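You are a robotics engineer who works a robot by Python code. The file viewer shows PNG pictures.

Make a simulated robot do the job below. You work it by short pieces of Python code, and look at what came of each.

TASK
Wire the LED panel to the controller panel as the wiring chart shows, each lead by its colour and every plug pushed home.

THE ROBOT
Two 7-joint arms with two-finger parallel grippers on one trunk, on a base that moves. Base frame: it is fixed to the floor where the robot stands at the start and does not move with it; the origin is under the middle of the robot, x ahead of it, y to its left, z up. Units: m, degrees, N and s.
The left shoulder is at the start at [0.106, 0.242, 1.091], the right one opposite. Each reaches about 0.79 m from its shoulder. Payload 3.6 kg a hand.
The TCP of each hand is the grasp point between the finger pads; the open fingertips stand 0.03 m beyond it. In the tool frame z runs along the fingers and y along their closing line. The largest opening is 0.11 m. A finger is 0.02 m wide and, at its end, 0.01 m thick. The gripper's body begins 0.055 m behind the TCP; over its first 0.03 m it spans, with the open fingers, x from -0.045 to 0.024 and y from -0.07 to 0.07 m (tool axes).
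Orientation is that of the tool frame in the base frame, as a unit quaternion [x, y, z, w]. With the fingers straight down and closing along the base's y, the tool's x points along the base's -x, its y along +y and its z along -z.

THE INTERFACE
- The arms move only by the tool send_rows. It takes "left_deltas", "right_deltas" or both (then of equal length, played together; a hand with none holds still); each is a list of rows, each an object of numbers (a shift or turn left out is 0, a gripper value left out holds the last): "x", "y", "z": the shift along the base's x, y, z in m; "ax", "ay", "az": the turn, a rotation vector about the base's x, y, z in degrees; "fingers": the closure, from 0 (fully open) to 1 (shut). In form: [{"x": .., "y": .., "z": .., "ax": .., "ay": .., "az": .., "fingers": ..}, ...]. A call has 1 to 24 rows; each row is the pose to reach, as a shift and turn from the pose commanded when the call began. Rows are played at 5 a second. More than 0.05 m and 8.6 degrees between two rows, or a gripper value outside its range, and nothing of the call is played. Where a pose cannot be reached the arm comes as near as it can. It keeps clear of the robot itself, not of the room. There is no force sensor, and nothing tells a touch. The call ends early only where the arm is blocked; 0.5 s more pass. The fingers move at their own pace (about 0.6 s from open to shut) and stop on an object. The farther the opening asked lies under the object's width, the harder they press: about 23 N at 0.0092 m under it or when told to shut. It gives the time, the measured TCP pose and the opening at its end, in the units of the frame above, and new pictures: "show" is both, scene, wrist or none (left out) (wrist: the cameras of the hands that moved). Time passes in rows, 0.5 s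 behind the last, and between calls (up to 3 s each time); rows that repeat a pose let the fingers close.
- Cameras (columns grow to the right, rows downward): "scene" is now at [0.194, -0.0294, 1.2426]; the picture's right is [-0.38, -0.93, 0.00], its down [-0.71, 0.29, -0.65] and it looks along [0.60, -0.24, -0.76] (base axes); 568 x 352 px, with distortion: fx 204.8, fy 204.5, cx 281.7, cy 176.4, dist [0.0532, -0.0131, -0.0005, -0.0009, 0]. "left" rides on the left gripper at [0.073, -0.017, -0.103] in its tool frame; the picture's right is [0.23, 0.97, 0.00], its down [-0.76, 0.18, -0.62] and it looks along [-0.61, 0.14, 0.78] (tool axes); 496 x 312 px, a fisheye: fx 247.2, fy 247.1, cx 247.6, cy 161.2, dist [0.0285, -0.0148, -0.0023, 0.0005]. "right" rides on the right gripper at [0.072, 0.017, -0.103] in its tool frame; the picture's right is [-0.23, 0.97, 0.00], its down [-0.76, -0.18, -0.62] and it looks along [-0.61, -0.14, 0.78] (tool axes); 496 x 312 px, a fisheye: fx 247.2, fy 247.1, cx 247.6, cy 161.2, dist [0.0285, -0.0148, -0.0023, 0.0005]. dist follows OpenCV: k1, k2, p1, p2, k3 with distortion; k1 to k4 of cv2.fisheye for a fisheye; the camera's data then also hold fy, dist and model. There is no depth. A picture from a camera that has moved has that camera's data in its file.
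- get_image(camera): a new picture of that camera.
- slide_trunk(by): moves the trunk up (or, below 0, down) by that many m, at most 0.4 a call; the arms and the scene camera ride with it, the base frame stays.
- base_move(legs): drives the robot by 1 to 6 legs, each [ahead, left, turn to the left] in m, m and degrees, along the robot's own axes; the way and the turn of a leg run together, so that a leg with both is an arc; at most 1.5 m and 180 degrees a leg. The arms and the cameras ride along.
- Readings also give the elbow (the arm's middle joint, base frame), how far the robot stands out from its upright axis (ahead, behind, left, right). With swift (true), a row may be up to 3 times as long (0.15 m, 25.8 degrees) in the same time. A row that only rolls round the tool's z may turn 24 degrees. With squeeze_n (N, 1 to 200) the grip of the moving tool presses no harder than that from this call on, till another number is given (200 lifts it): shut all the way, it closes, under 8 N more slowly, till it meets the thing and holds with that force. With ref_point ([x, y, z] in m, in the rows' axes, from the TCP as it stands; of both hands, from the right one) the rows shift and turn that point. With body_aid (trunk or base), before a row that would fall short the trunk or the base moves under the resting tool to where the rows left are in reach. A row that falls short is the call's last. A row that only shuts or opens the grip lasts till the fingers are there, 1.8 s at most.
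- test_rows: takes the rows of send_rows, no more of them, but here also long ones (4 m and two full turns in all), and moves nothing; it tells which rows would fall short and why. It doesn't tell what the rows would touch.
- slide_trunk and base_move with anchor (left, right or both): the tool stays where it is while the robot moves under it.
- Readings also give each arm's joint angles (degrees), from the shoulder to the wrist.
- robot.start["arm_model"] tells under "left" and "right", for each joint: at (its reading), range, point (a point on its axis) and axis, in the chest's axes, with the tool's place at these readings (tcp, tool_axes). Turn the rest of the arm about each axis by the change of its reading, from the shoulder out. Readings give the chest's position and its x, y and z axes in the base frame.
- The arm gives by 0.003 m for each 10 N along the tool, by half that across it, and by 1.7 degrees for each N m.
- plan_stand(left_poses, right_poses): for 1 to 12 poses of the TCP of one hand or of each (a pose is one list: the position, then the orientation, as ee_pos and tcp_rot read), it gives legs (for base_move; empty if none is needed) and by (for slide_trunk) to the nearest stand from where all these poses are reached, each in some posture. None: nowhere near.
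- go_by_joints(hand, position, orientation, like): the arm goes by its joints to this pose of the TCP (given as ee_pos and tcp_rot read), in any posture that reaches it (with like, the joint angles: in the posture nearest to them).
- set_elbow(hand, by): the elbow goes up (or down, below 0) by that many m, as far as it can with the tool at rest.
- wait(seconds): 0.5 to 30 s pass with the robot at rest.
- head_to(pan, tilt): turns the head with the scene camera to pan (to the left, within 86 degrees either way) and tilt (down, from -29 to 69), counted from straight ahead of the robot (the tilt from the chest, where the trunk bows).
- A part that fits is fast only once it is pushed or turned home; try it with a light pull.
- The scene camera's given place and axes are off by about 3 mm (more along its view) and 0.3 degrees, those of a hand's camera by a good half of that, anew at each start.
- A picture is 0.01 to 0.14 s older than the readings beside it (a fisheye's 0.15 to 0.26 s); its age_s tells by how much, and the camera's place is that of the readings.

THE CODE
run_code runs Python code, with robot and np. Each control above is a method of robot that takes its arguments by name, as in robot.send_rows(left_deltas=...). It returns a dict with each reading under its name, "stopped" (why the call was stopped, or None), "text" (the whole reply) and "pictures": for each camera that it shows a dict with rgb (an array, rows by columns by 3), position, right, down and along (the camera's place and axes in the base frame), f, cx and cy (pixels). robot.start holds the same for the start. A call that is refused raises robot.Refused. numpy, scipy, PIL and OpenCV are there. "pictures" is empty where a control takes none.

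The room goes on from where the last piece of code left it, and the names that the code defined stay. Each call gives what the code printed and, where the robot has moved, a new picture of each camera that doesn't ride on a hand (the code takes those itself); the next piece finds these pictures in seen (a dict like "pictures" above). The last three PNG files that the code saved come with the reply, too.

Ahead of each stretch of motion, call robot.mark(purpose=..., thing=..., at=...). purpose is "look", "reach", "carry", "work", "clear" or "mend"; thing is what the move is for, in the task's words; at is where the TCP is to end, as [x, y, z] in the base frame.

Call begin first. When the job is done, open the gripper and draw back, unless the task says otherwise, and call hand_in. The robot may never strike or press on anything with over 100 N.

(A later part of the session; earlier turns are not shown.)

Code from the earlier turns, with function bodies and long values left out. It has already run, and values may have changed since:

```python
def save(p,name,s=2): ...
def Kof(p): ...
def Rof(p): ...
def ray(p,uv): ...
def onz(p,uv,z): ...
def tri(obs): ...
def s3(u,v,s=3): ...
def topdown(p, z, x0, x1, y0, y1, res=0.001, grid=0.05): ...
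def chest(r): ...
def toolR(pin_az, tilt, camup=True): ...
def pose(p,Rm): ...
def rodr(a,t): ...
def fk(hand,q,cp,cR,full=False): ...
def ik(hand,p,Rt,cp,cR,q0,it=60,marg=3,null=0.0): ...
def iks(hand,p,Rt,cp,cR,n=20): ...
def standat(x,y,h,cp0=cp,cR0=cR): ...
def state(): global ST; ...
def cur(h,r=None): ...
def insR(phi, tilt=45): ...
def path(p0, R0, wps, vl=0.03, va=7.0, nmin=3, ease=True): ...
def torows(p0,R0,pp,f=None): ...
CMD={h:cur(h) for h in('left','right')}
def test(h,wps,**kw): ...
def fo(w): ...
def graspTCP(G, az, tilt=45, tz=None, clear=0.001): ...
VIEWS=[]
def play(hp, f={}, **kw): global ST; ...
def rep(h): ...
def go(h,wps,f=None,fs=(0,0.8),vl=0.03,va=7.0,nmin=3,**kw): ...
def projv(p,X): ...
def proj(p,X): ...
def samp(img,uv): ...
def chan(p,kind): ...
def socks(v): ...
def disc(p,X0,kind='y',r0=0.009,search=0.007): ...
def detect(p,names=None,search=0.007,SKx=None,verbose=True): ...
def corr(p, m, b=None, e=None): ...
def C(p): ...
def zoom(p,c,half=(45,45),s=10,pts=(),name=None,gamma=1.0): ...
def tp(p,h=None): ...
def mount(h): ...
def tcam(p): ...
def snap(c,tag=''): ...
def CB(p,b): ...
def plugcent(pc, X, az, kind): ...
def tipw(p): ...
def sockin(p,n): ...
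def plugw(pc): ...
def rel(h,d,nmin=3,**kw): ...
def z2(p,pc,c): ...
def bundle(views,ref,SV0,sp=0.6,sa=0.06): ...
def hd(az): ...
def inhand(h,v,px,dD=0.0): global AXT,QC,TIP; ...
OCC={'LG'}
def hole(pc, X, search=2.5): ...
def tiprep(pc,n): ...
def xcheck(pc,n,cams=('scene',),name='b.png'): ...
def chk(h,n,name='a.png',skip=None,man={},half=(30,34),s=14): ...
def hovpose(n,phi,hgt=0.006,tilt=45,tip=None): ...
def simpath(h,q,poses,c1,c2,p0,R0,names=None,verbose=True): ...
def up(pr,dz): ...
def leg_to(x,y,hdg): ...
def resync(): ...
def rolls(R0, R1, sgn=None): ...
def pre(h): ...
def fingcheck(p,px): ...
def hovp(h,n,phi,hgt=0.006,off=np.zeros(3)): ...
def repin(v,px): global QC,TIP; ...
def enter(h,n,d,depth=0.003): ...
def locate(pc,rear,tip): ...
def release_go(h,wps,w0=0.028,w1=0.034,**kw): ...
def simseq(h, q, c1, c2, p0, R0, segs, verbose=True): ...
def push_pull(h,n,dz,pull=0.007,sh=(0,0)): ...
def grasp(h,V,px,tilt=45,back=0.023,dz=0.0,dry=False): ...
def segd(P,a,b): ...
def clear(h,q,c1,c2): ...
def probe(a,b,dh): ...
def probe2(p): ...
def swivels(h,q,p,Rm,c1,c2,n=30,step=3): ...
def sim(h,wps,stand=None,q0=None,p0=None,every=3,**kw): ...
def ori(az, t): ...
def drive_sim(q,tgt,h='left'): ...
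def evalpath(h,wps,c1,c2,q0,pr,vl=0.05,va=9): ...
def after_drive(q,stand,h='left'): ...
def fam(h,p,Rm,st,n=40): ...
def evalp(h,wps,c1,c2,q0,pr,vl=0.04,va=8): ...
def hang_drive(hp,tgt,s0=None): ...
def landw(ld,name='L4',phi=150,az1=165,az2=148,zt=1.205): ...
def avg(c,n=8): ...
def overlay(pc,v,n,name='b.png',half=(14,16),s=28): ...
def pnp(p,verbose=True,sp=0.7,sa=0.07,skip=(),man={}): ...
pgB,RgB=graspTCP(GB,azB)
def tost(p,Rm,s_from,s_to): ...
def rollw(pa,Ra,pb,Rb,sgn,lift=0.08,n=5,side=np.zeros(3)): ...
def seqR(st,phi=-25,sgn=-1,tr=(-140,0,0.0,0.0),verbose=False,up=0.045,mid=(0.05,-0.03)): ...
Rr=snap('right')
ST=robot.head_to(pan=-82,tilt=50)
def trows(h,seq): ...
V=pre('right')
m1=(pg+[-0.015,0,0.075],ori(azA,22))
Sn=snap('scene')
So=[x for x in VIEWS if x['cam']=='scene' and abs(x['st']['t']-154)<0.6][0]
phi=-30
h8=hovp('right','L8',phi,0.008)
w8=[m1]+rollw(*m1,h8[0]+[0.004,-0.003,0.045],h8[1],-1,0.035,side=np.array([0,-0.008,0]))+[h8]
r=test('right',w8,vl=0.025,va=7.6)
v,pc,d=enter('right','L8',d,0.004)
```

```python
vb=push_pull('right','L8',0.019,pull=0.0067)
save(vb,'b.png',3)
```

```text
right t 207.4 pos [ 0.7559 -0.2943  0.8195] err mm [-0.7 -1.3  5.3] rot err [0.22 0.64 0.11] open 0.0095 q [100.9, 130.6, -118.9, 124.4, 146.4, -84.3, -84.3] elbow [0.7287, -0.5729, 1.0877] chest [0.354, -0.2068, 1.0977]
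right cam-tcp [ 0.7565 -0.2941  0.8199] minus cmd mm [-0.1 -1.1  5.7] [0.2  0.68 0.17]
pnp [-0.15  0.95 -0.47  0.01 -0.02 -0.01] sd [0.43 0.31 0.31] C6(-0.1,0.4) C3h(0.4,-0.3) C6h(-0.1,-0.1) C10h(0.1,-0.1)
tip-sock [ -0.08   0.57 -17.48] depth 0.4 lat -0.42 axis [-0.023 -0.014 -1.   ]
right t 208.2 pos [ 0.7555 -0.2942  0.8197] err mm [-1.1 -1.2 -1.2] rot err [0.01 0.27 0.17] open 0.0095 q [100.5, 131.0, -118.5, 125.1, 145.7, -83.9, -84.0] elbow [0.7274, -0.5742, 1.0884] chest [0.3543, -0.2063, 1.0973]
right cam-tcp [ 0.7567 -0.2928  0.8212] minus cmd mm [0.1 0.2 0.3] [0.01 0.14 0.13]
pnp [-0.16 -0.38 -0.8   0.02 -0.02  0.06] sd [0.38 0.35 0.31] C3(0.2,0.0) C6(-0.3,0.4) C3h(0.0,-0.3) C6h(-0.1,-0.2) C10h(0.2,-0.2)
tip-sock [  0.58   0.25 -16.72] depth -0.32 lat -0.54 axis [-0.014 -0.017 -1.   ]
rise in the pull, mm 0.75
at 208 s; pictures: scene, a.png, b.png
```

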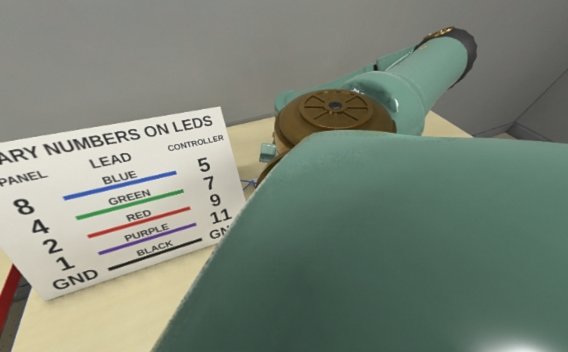

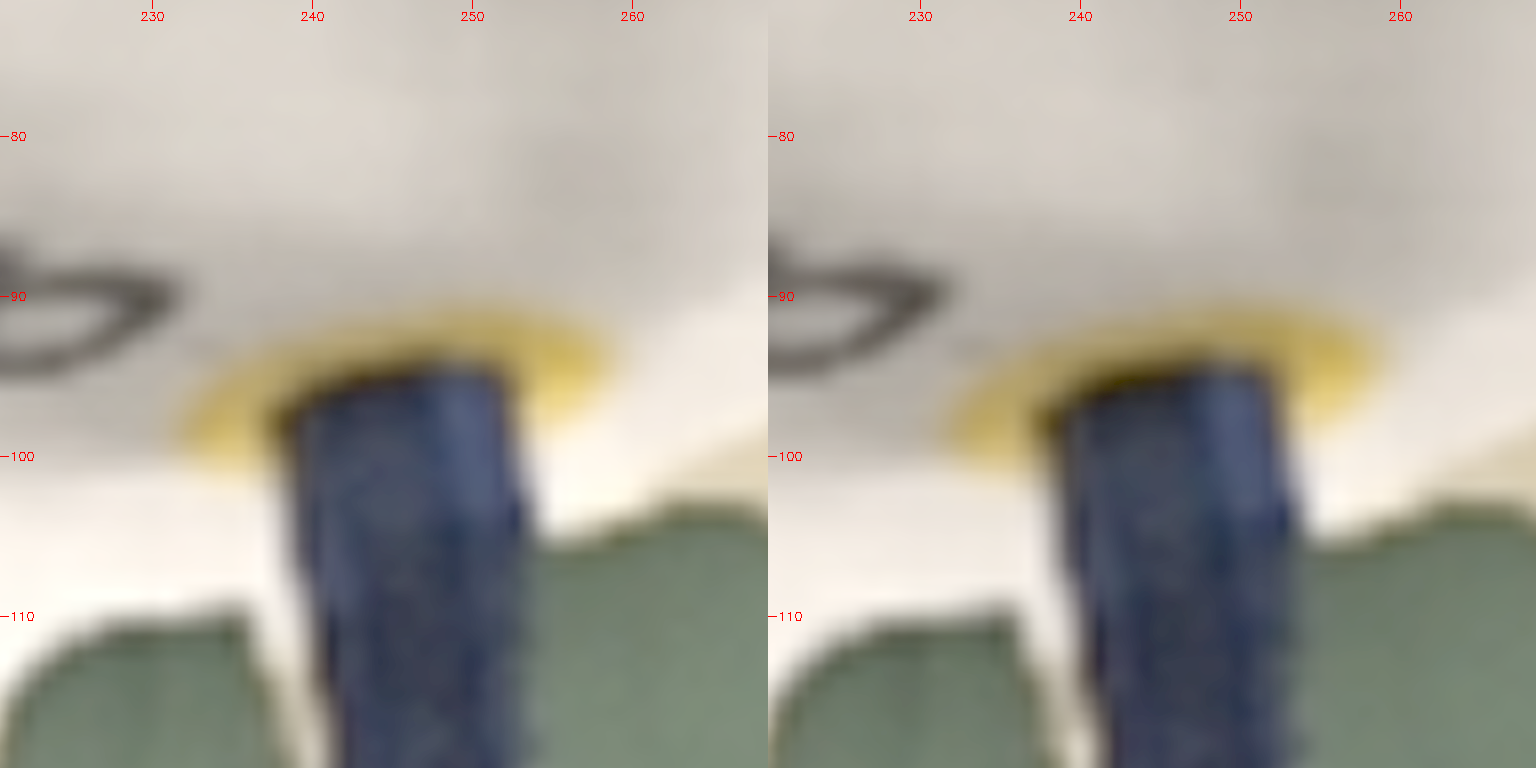

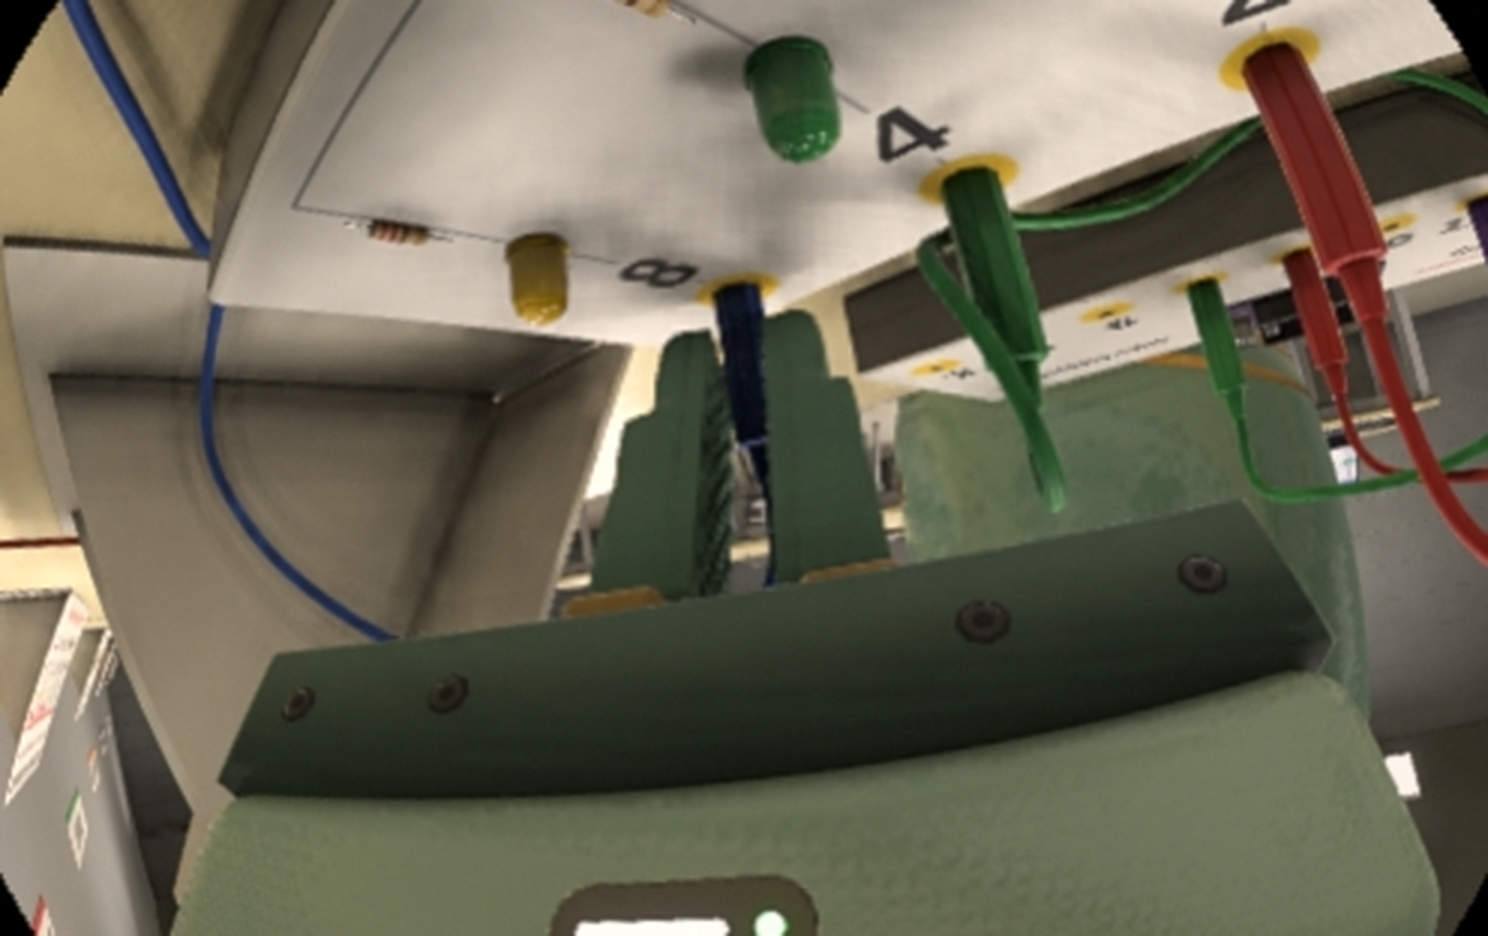

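```python
OCC.add('L8')
S=avg('scene',3); zoom(S,(250,160),(40,40),12,(),'a.png',0.8)
p0,R0=CMD['right']; bk=(p0-R0[:,2]*0.045,R0)
wB=[bk]+rollw(bk[0],bk[1],pgB+[-0.01,0,0.135],ori(-125,25),1,0.035,side=np.array([0,-0.01,0]))
qB=sim('right',wB,every=2,vl=0.03,va=7.5); test('right',wB,vl=0.03,va=7.5)
for p_,R_ in path(*CMD['right'],wB,vl=0.03,va=7.5)[::2]: print((p_+R_@[0,0,0.03]).round(3),[ (p_+R_@[xx,yy,-0.055]).round(2) for xx,yy in((0.024,0.07),(-0.045,0.07),(0.024,-0.07),(-0.045,-0.07))])
```

```text
1 0.0 [  98.  132. -111.  122.  153.  -90.  -83.] elb [ 0.72 -0.57  1.1 ] wr [ 0.89 -0.37  0.98] tcp [ 0.78 -0.31  0.85] cl 0.07
3 0.0 [  90.  131. -101.  120.  156.  -94.  -72.] elb [ 0.73 -0.57  1.13] wr [ 0.91 -0.37  1.02] tcp [ 0.8  -0.32  0.87] cl 0.088
5 0.0 [ 81. 130. -92. 118. 158. -96. -58.] elb [ 0.74 -0.55  1.16] wr [ 0.93 -0.37  1.04] tcp [ 0.82 -0.33  0.89] cl 0.098
7 0.0 [ 72. 129. -84. 116. 158. -98. -45.] elb [ 0.75 -0.54  1.19] wr [ 0.94 -0.36  1.07] tcp [ 0.84 -0.34  0.91] cl 0.103
9 0.0 [ 64. 129. -78. 114. 157. -99. -32.] elb [ 0.76 -0.53  1.21] wr [ 0.95 -0.35  1.09] tcp [ 0.86 -0.35  0.92] cl 0.107
11 0.0 [ 57. 128. -72. 111. 155. -99. -20.] elb [ 0.77 -0.51  1.22] wr [ 0.96 -0.34  1.09] tcp [ 0.88 -0.35  0.92] cl 0.108
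13 0.0 [ 49. 127. -67. 109. 152. -97.  -7.] elb [ 0.78 -0.49  1.24] wr [ 0.97 -0.33  1.1 ] tcp [ 0.9  -0.36  0.92] cl 0.097
15 0.0 [ 42. 126. -63. 107. 148. -95.   5.] elb [ 0.79 -0.47  1.24] wr [ 0.98 -0.31  1.1 ] tcp [ 0.93 -0.36  0.92] cl 0.091
17 0.0 [ 35. 125. -60. 105. 144. -93.  17.] elb [ 0.8  -0.45  1.25] wr [ 0.99 -0.3   1.09] tcp [ 0.94 -0.36  0.92] cl 0.093
18 0.0001 [ 34. 125. -59. 105. 143. -93.  19.] elb [ 0.81 -0.45  1.25] wr [ 0.99 -0.3   1.09] tcp [ 0.95 -0.36  0.91] cl 0.095
min clear 0.061 max err 0.0001
19 rows: every row is in reach
[ 0.745 -0.287  0.808] [array([ 0.78, -0.39,  0.85]), array([ 0.73, -0.36,  0.9 ]), array([ 0.85, -0.26,  0.85]), array([ 0.8 , -0.24,  0.9 ])]
[ 0.773 -0.303  0.839] [array([ 0.8 , -0.4 ,  0.89]), array([ 0.76, -0.37,  0.94]), array([ 0.88, -0.28,  0.88]), array([ 0.84, -0.25,  0.93])]
[ 0.794 -0.316  0.857] [array([ 0.81, -0.4 ,  0.93]), array([ 0.77, -0.36,  0.97]), array([ 0.9 , -0.3 ,  0.89]), array([ 0.86, -0.26,  0.93])]
[ 0.816 -0.328  0.874] [array([ 0.82, -0.4 ,  0.96]), array([ 0.79, -0.34,  0.99]), array([ 0.92, -0.32,  0.91]), array([ 0.89, -0.27,  0.94])]
[ 0.838 -0.34   0.886] [array([ 0.83, -0.39,  0.99]), array([ 0.81, -0.33,  1.  ]), array([ 0.94, -0.34,  0.92]), array([ 0.92, -0.28,  0.94])]
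[ 0.86  -0.35   0.895] [array([ 0.84, -0.38,  1.  ]), array([ 0.83, -0.31,  1.  ]), array([ 0.96, -0.36,  0.94]), array([ 0.95, -0.29,  0.94])]
[ 0.883 -0.358  0.896] [array([ 0.85, -0.37,  1.  ]), array([ 0.85, -0.3 ,  0.99]), array([ 0.98, -0.38,  0.95]), array([ 0.98, -0.31,  0.94])]
[ 0.905 -0.366  0.895] [array([ 0.86, -0.35,  1.  ]), array([ 0.88, -0.28,  0.98]), array([ 0.99, -0.39,  0.96]), array([ 1.01, -0.33,  0.94])]
[ 0.928 -0.372  0.891] [array([ 0.88, -0.33,  0.99]), array([ 0.91, -0.28,  0.96]), array([ 1.  , -0.4 ,  0.97]), array([ 1.03, -0.34,  0.94])]
[ 0.94  -0.375  0.887] [array([ 0.89, -0.32,  0.97]), array([ 0.93, -0.27,  0.95]), array([ 1.01, -0.4 ,  0.97]), array([ 1.04, -0.35,  0.95])]
at 208 s; pictures: scene, a.png
```

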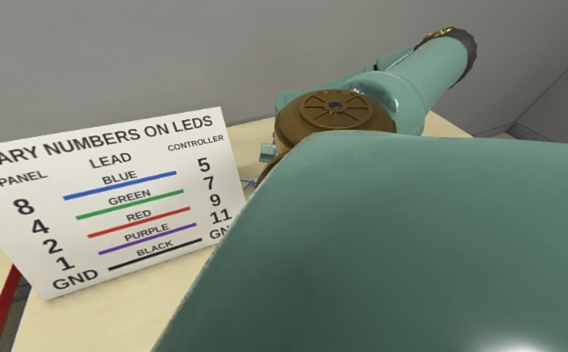

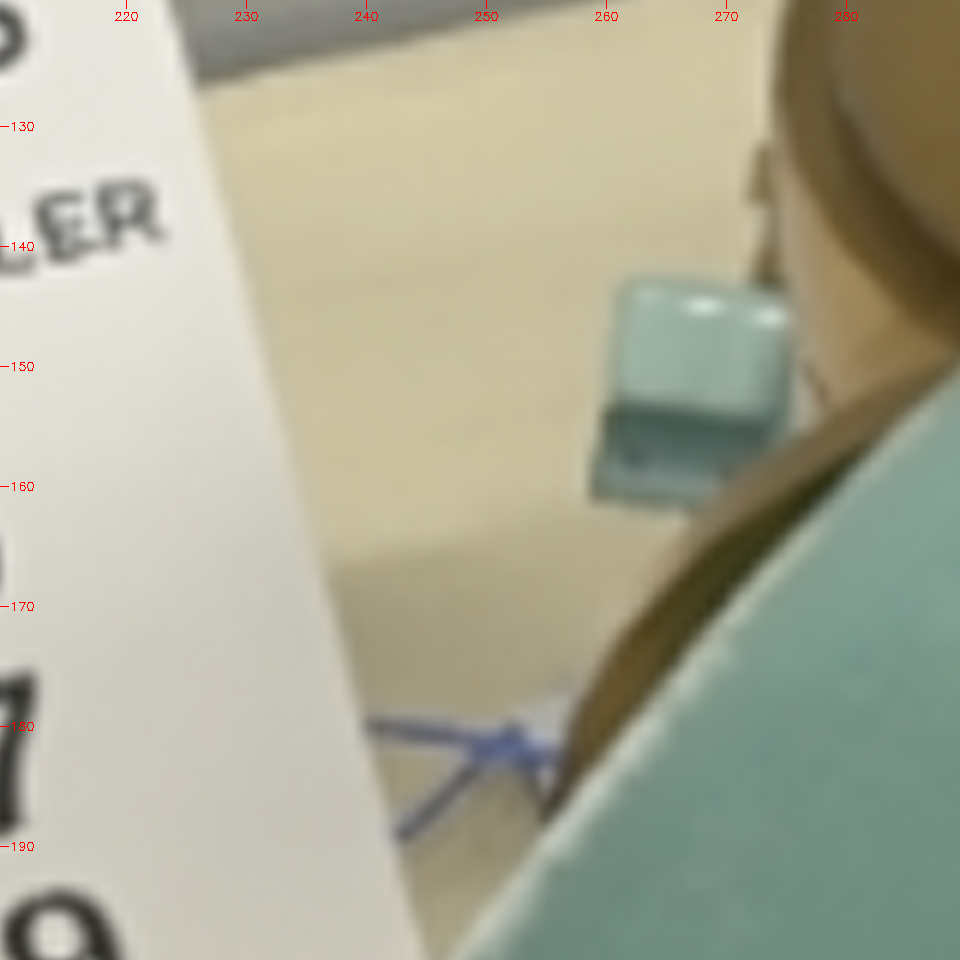

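```python
pcb=C(vb)
print(onz(pcb,[s3(205,245),s3(160,160),s3(110,70),s3(72,2)],0.753))
print(onz(C(v if False else [x for x in VIEWS if x['cam']=='right' and abs(x['st']['t']-204.8)<0.05][0]),[s3(215,140),s3(195,75),s3(170,2)],0.753))
print('panel corner',onz(pcb,[s3(212,300)],0.782))
print(onz(C(S),[(243,189),(250,182),(255,178)],0.753))
```

```text
[[ 0.8282 -0.2033  0.753 ]
 [ 0.8456 -0.2351  0.753 ]
 [ 0.8604 -0.2593  0.753 ]
 [ 0.8701 -0.2738  0.753 ]]
[[ 0.8305 -0.213   0.753 ]
 [ 0.8415 -0.2348  0.753 ]
 [ 0.8528 -0.2545  0.753 ]]
panel corner [ 0.8318 -0.2366  0.782 ]
[[ 0.8246 -0.2052  0.753 ]
 [ 0.8441 -0.2302  0.753 ]
 [ 0.8548 -0.2481  0.753 ]]
at 208 s; pictures: none, as the robot has not moved
```

```python
wB=[bk]+rollw(bk[0],bk[1],np.array([0.94,-0.36,0.905]),ori(-95,25),1,0.035,n=4,side=np.array([0,-0.012,0]))
qB=sim('right',wB,every=4,vl=0.03,va=7.5); r=test('right',wB,vl=0.03,va=7.5)
def release2(h,wps,w0=0.028,w1=0.034,**kw):
    pp=[CMD[h]]+path(*CMD[h],wps,**kw); return play({h:pp},{h:[fo(w0)]*5+[fo(w1)]})
if 'every row' in r['text']:
    robot.mark(purpose="reach",thing="second plug of the blue lead",at=[0.95,-0.37,0.779])
    release2('right',wB,vl=0.03,va=7.5)
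    Rr=snap('right'); save(Rr,'a.png',3)
```

```text
3 0.0 [  90.  132. -101.  121.  155.  -94.  -73.] elb [ 0.73 -0.57  1.13] wr [ 0.91 -0.37  1.02] tcp [ 0.8  -0.32  0.87] cl 0.085
7 0.0 [ 74. 131. -82. 120. 151. -98. -47.] elb [ 0.74 -0.55  1.19] wr [ 0.93 -0.35  1.08] tcp [ 0.85 -0.34  0.91] cl 0.099
11 0.0 [ 60. 128. -71. 118. 141. -97. -22.] elb [ 0.76 -0.51  1.22] wr [ 0.94 -0.32  1.1 ] tcp [ 0.89 -0.35  0.92] cl 0.102
15 0.0 [ 48. 124. -64. 116. 127. -95.   4.] elb [ 0.79 -0.48  1.23] wr [ 0.95 -0.28  1.08] tcp [ 0.94 -0.36  0.91] cl 0.095
16 0.0002 [ 46. 124. -63. 116. 126. -96.   7.] elb [ 0.8  -0.48  1.23] wr [ 0.95 -0.28  1.08] tcp [ 0.94 -0.36  0.9 ] cl 0.094
min clear 0.061 max err 0.0002
17 rows: every row is in reach
right t 212.4 pos [ 0.9388 -0.3605  0.9047] err mm [-1.2 -0.5 -0.3] rot err [ 0.07 -0.13 -0.45] open 0.0342 q [46.6, 123.7, -63.1, 116.6, 125.3, -95.4, 7.6] elbow [0.7994, -0.477, 1.2291] chest [0.3554, -0.2071, 1.097]
right cam-tcp [ 0.9397 -0.3606  0.9045] minus cmd mm [-0.3 -0.6 -0.5] [-0.   -0.04 -0.37]
at 212 s; pictures: scene, a.png
```

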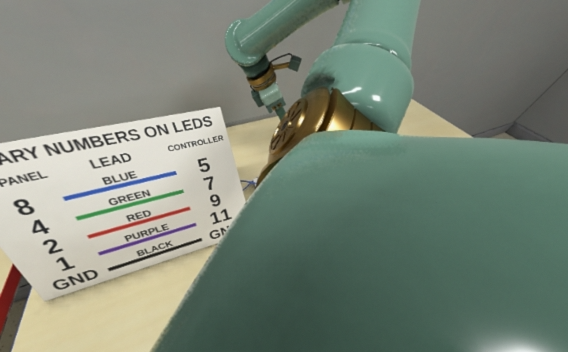

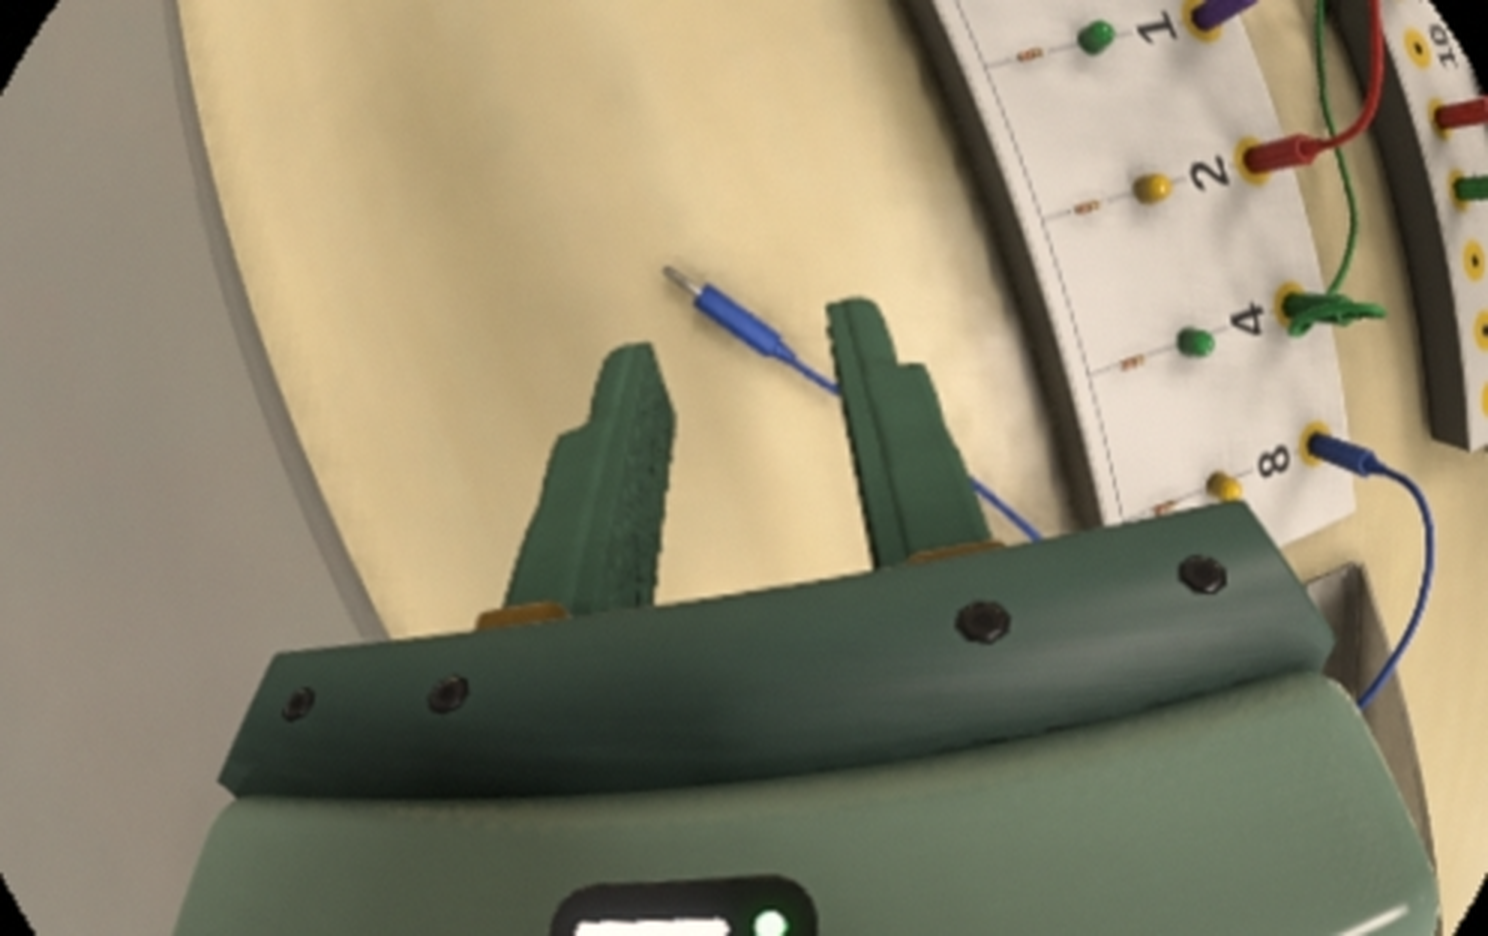

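```python
zoom(Rr,(242,104),(30,24),16,(),'a.png',0.8)
pcR=pnp(Rr); G,az=locate(C(Rr),s3(773,345),s3(665,268))
pg,Rg=graspTCP(G,az); print(pg)
wP=[(pg+[0,0,0.045],Rg),(pg,Rg)]
qP=sim('right',wP,every=1,vl=0.025,va=7); test('right',wP)
o=fk('right',qP,*chest(ST),True); print(o[2].round(3)); print(o[3].round(2))
```

```text
pnp [-0.51 -1.43  0.49 -0.02  0.83  0.05] sd [0.7  0.41 0.6 ] L8(1.7,-0.0) L2(-0.0,-0.0)
[[ 0.9409 -0.3696  0.7555]
 [ 0.9707 -0.4091  0.7555]] 0.049445454082464535 -52.90581049475076 [ 0.9474 -0.3782  0.7555]
[ 0.9388 -0.3669  0.7793]
0 0.0001 [ 46. 123. -63. 117. 124. -96.   7.] elb [ 0.8  -0.48  1.23] wr [ 0.94 -0.28  1.08] tcp [ 0.94 -0.36  0.9 ] cl 0.09
1 0.0 [ 46. 123. -63. 119. 121. -97.   7.] elb [ 0.8  -0.48  1.22] wr [ 0.93 -0.27  1.07] tcp [ 0.94 -0.36  0.9 ] cl 0.08
2 0.0 [ 45. 122. -63. 121. 115. -97.   6.] elb [ 0.8  -0.47  1.22] wr [ 0.92 -0.27  1.06] tcp [ 0.94 -0.36  0.89] cl 0.064
3 0.0 [ 45. 121. -65. 124. 109. -97.   6.] elb [ 0.81 -0.47  1.22] wr [ 0.91 -0.26  1.04] tcp [ 0.94 -0.36  0.88] cl 0.048
4 0.0 [ 44. 119. -66. 126. 103. -98.   6.] elb [ 0.82 -0.47  1.21] wr [ 0.9  -0.26  1.02] tcp [ 0.94 -0.37  0.87] cl 0.033
5 0.0 [ 42. 117. -68. 127.  97. -98.   7.] elb [ 0.82 -0.46  1.2 ] wr [ 0.89 -0.26  1.  ] tcp [ 0.94 -0.37  0.86] cl 0.023
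6 0.0 [ 41. 114. -70. 129.  90. -99.   7.] elb [ 0.83 -0.46  1.19] wr [ 0.87 -0.26  0.98] tcp [ 0.94 -0.37  0.84] cl 0.021
7 0.0 [  39.  111.  -72.  129.   83. -100.    8.] elb [ 0.84 -0.45  1.18] wr [ 0.86 -0.26  0.96] tcp [ 0.94 -0.37  0.83] cl 0.021
8 0.0 [  38.  108.  -74.  128.   80. -100.   10.] elb [ 0.85 -0.45  1.16] wr [ 0.86 -0.26  0.94] tcp [ 0.94 -0.37  0.81] cl 0.027
9 0.0 [ 37. 105. -75. 126.  78. -99.  11.] elb [ 0.85 -0.44  1.15] wr [ 0.86 -0.26  0.92] tcp [ 0.94 -0.37  0.79] cl 0.034
10 0.0001 [ 37. 104. -75. 125.  77. -99.  11.] elb [ 0.85 -0.44  1.14] wr [ 0.86 -0.26  0.91] tcp [ 0.94 -0.37  0.78] cl 0.037
min clear 0.021 max err 0.0001
11 rows: every row is in reach
[[ 0.52  -0.266  1.093]
 [ 0.581 -0.295  1.093]
 [ 0.659 -0.343  1.113]
 [ 0.854 -0.441  1.139]
 [ 0.874 -0.386  1.062]
 [ 0.858 -0.26   0.914]
 [ 0.881 -0.291  0.875]]
[[ 0.9  -0.44  0.  ]
 [-0.4  -0.83 -0.39]
 [ 0.83 -0.51  0.22]
 [ 0.29  0.74  0.6 ]
 [-0.09  0.65 -0.76]
 [ 0.82  0.33 -0.47]
 [ 0.43 -0.56 -0.71]]
at 212 s; pictures: scene, a.png
```

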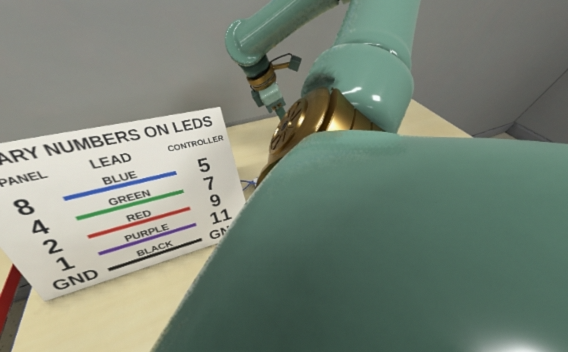

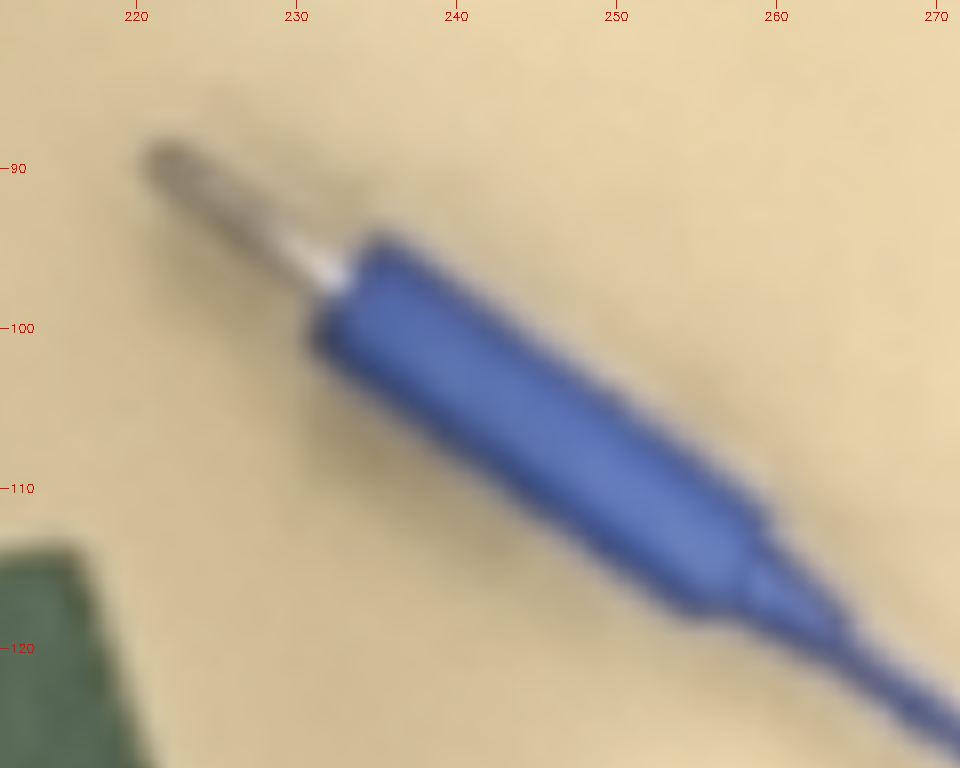

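```python
S=avg('scene',3); pcs=C(S); o=fk('right',np.array(ST['right_joint angles']),*chest(ST),True); Wc=o[2][5]
dv=Wc-pcs['position']; dv/=np.linalg.norm(dv); e1=np.cross(dv,[0,0,1]); e1/=np.linalg.norm(e1); e2=np.cross(dv,e1); an=np.linspace(0,2*np.pi,40)
ring=Wc+0.055*(np.outer(np.cos(an),e1)+np.outer(np.sin(an),e2))
zoom(S,(255,65),(55,60),9,np.vstack([projv(pcs,ring),projv(pcs,o[2][4:7])]),'a.png',0.8)
G,az=locate(C(Rr),(256.9,114.9),(221.0,88.9)); pg,Rg=graspTCP(G,az)
for t_,up in((45,0.045),(36,0.042)):
    wP=[(pg+[0.002,-0.003,up],ori(az-3,t_)),(pg+[0,0,0.018],ori(az,(45+t_)/2+2)),(pg,Rg)]; sim('right',wP,every=0,vl=0.02,va=5)
```

```text
[[ 0.9414 -0.3695  0.7555]
 [ 0.971  -0.4093  0.7555]] 0.049589986632908874 -53.33583816674127 [ 0.9479 -0.3782  0.7555]
min clear 0.025 max err 0.0003
min clear 0.035 max err 0.0003
at 212 s; pictures: a.png
```

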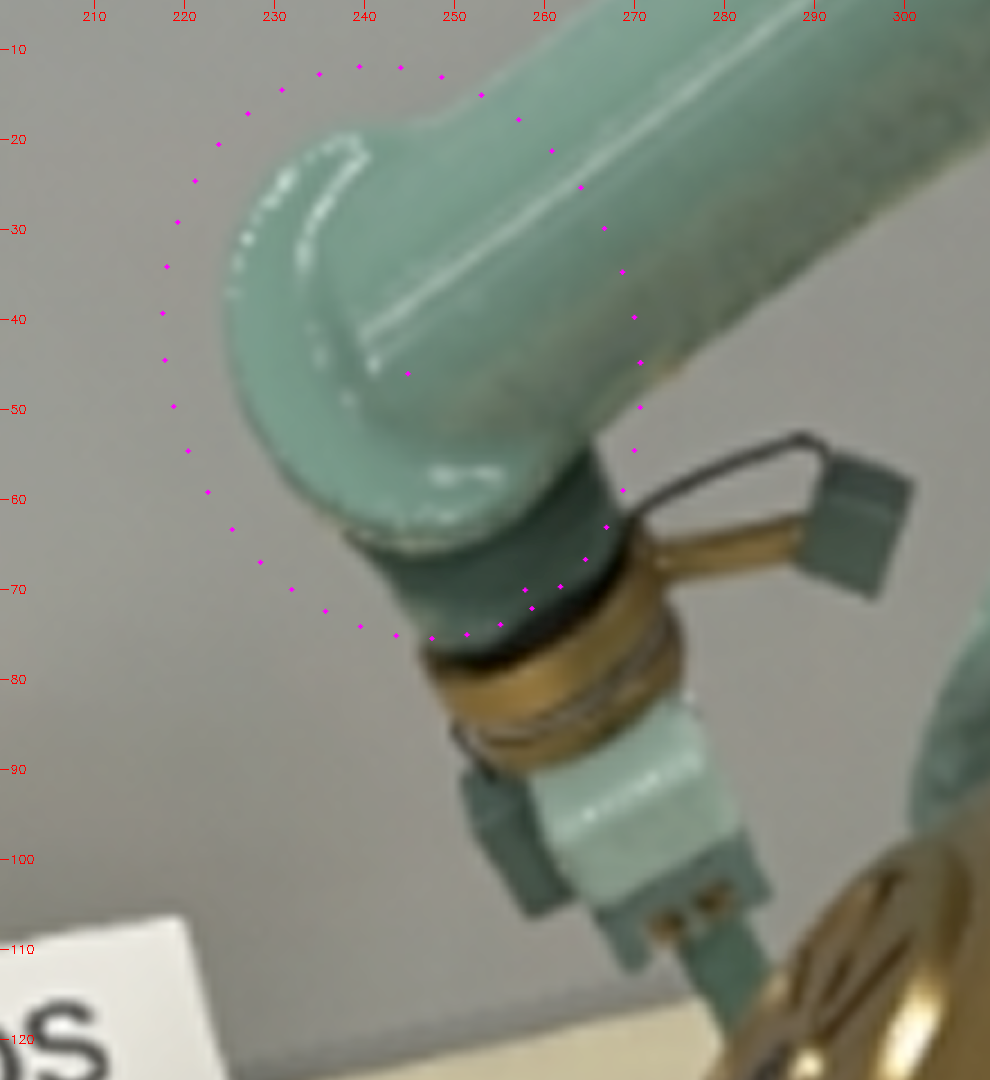

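```python
robot.mark(purpose="reach",thing="second plug of the blue lead",at=[float(x) for x in pg])
go('right',[(pg+[0.001,-0.002,0.04],ori(az-1,39))],vl=0.025,va=7)
V=pre('right'); S=snap('scene'); zoom(S,(245,130),(55,60),8,(),'b.png',0.8)
```

```text
right t 214.6 pos [ 0.9395 -0.3684  0.8191] err mm [-0.9  0.4 -0.2] rot err [-0.37  0.16 -0.11] open 0.0342 q [43.0, 113.5, -75.8, 128.4, 82.0, -91.6, 1.1] elbow [0.8334, -0.4619, 1.1814] chest [0.3556, -0.2065, 1.0961]
right cam-tcp [ 0.9391 -0.3689  0.8192] minus cmd mm [-1.3 -0.1 -0. ] [-0.41  0.01  0.12]
at 215 s; pictures: scene, c.png, a.png, b.png
```

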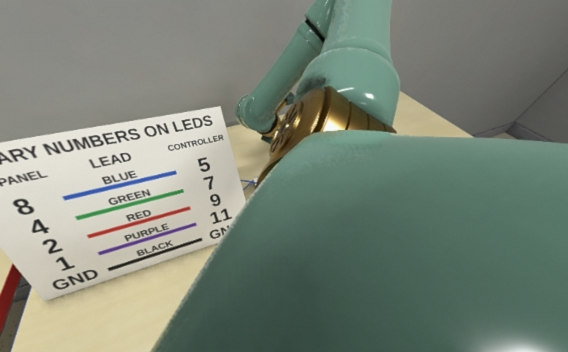

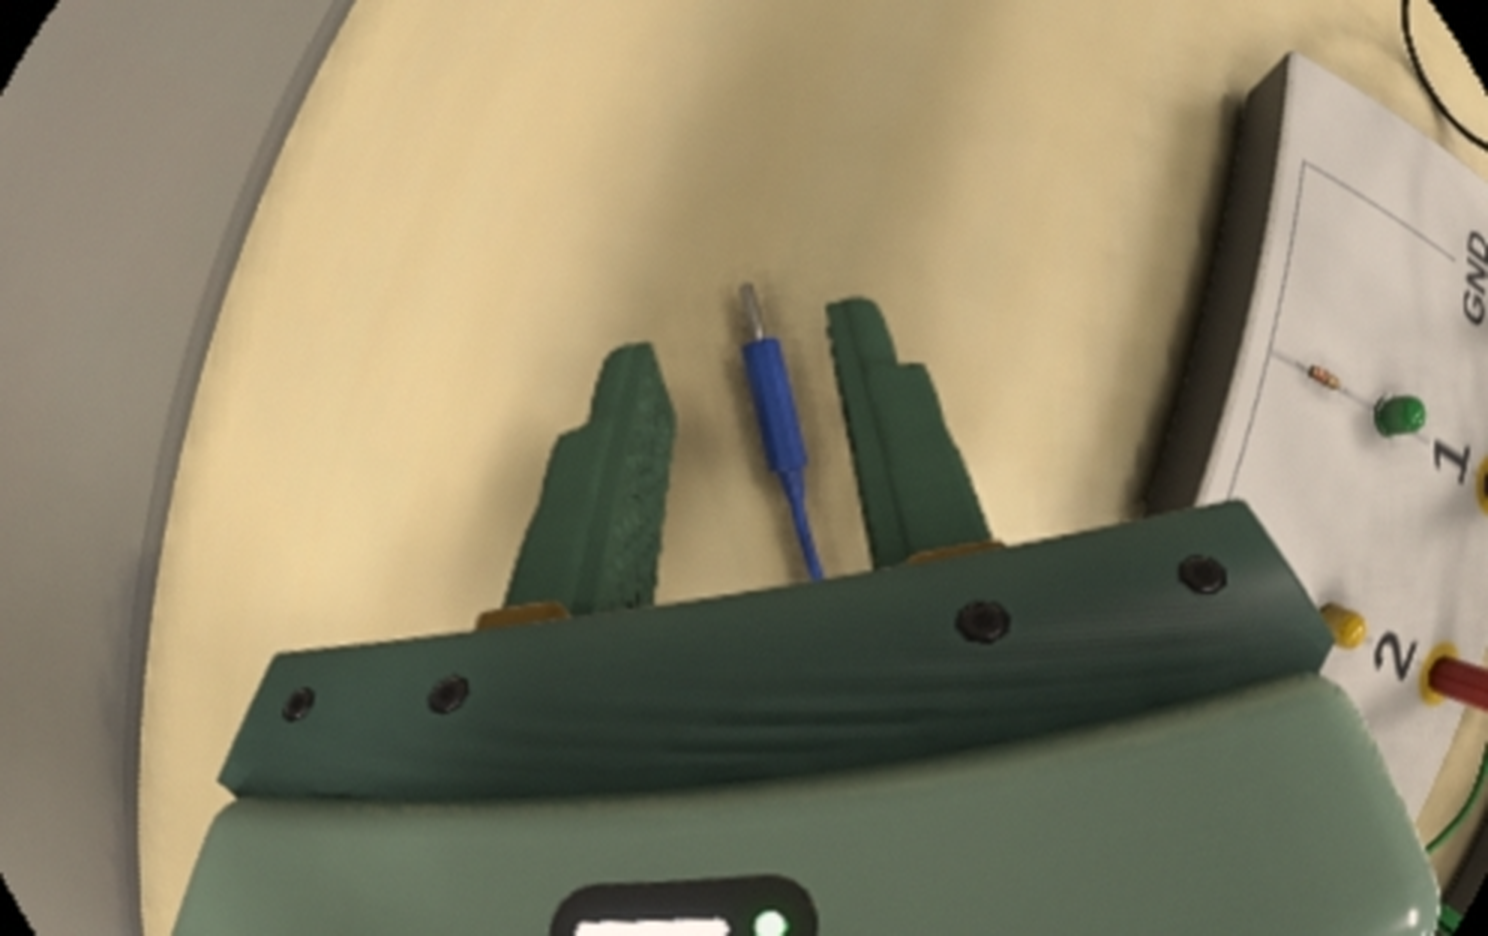

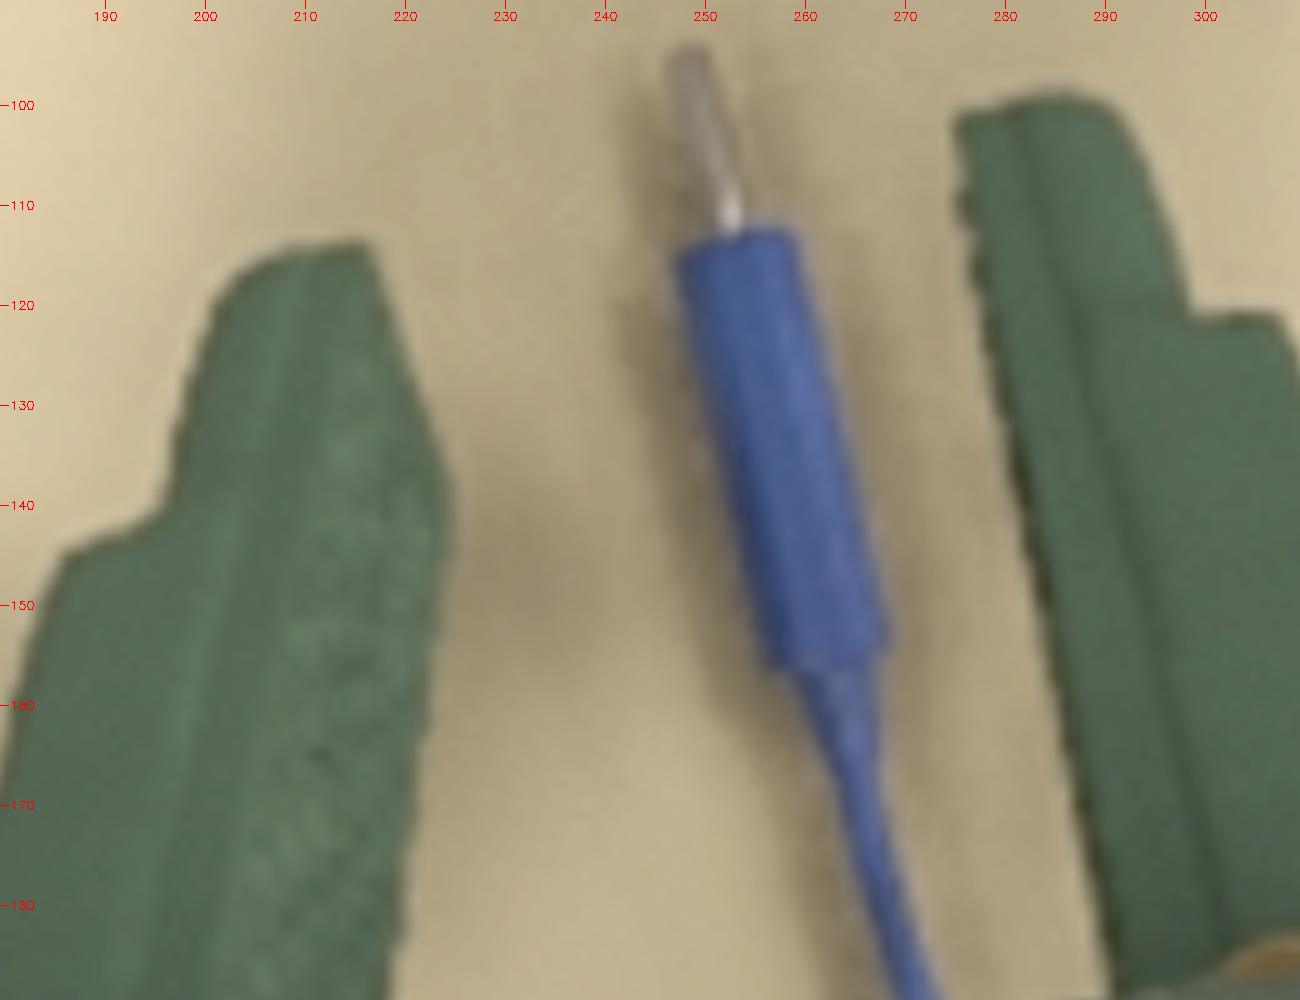

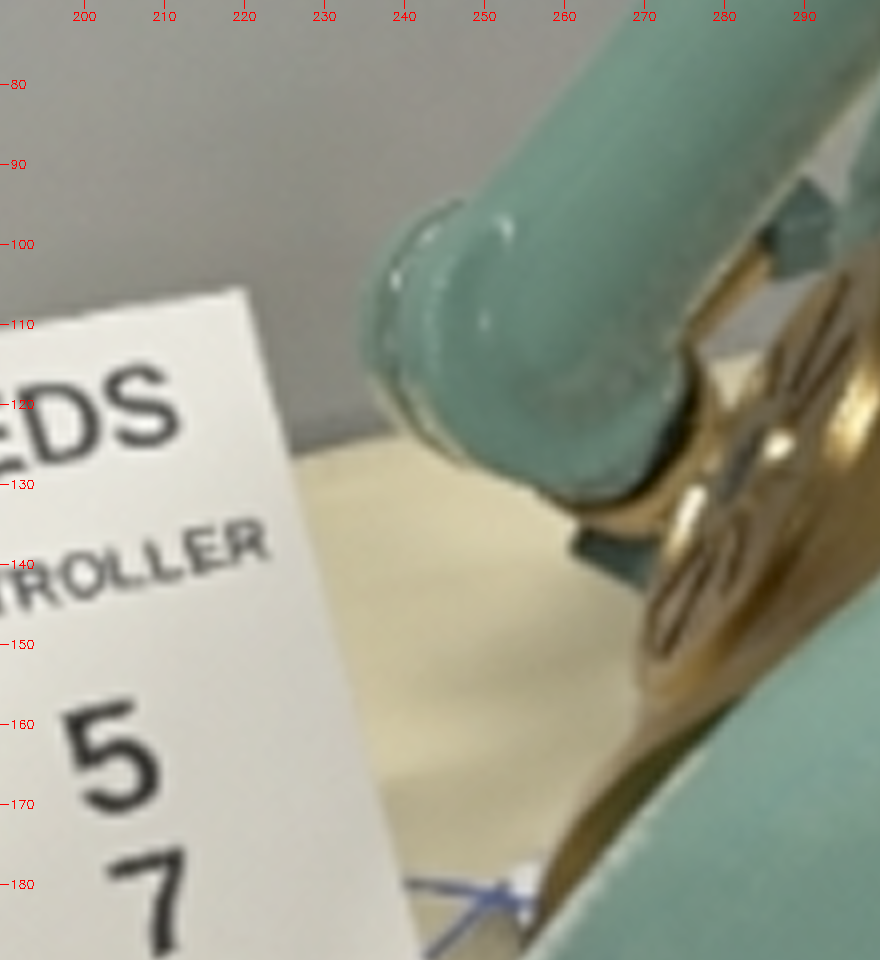

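```python
px=[(248.1,94.0),(253.0,113.9),(262.4,155.5)]
Vg=grasp('right',V,px,dz=-0.0003)
```

```text
[[ 0.9673 -0.4073  0.7555]
 [ 0.9567 -0.3942  0.7555]
 [ 0.936  -0.3678  0.7555]] [0.0168 0.0336] az -51.732550021107464
pg [ 0.9347 -0.365   0.7785] from [ 0.9404 -0.3688  0.8193]
right t 216.9 pos [ 0.9341 -0.366   0.7786] err mm [-0.6 -1.   0.1] rot err [ 0.04  0.   -0.11] open 0.0092 q [37.9, 104.1, -77.1, 126.0, 75.6, -99.4, 12.0] elbow [0.8565, -0.4396, 1.1356] chest [0.3555, -0.2064, 1.0961]
right cam-tcp [ 0.934  -0.3643  0.7784] minus cmd mm [-0.7  0.6 -0.1] [-0.07 -0.07 -0.03]
at 217 s; pictures: scene, a.png
```

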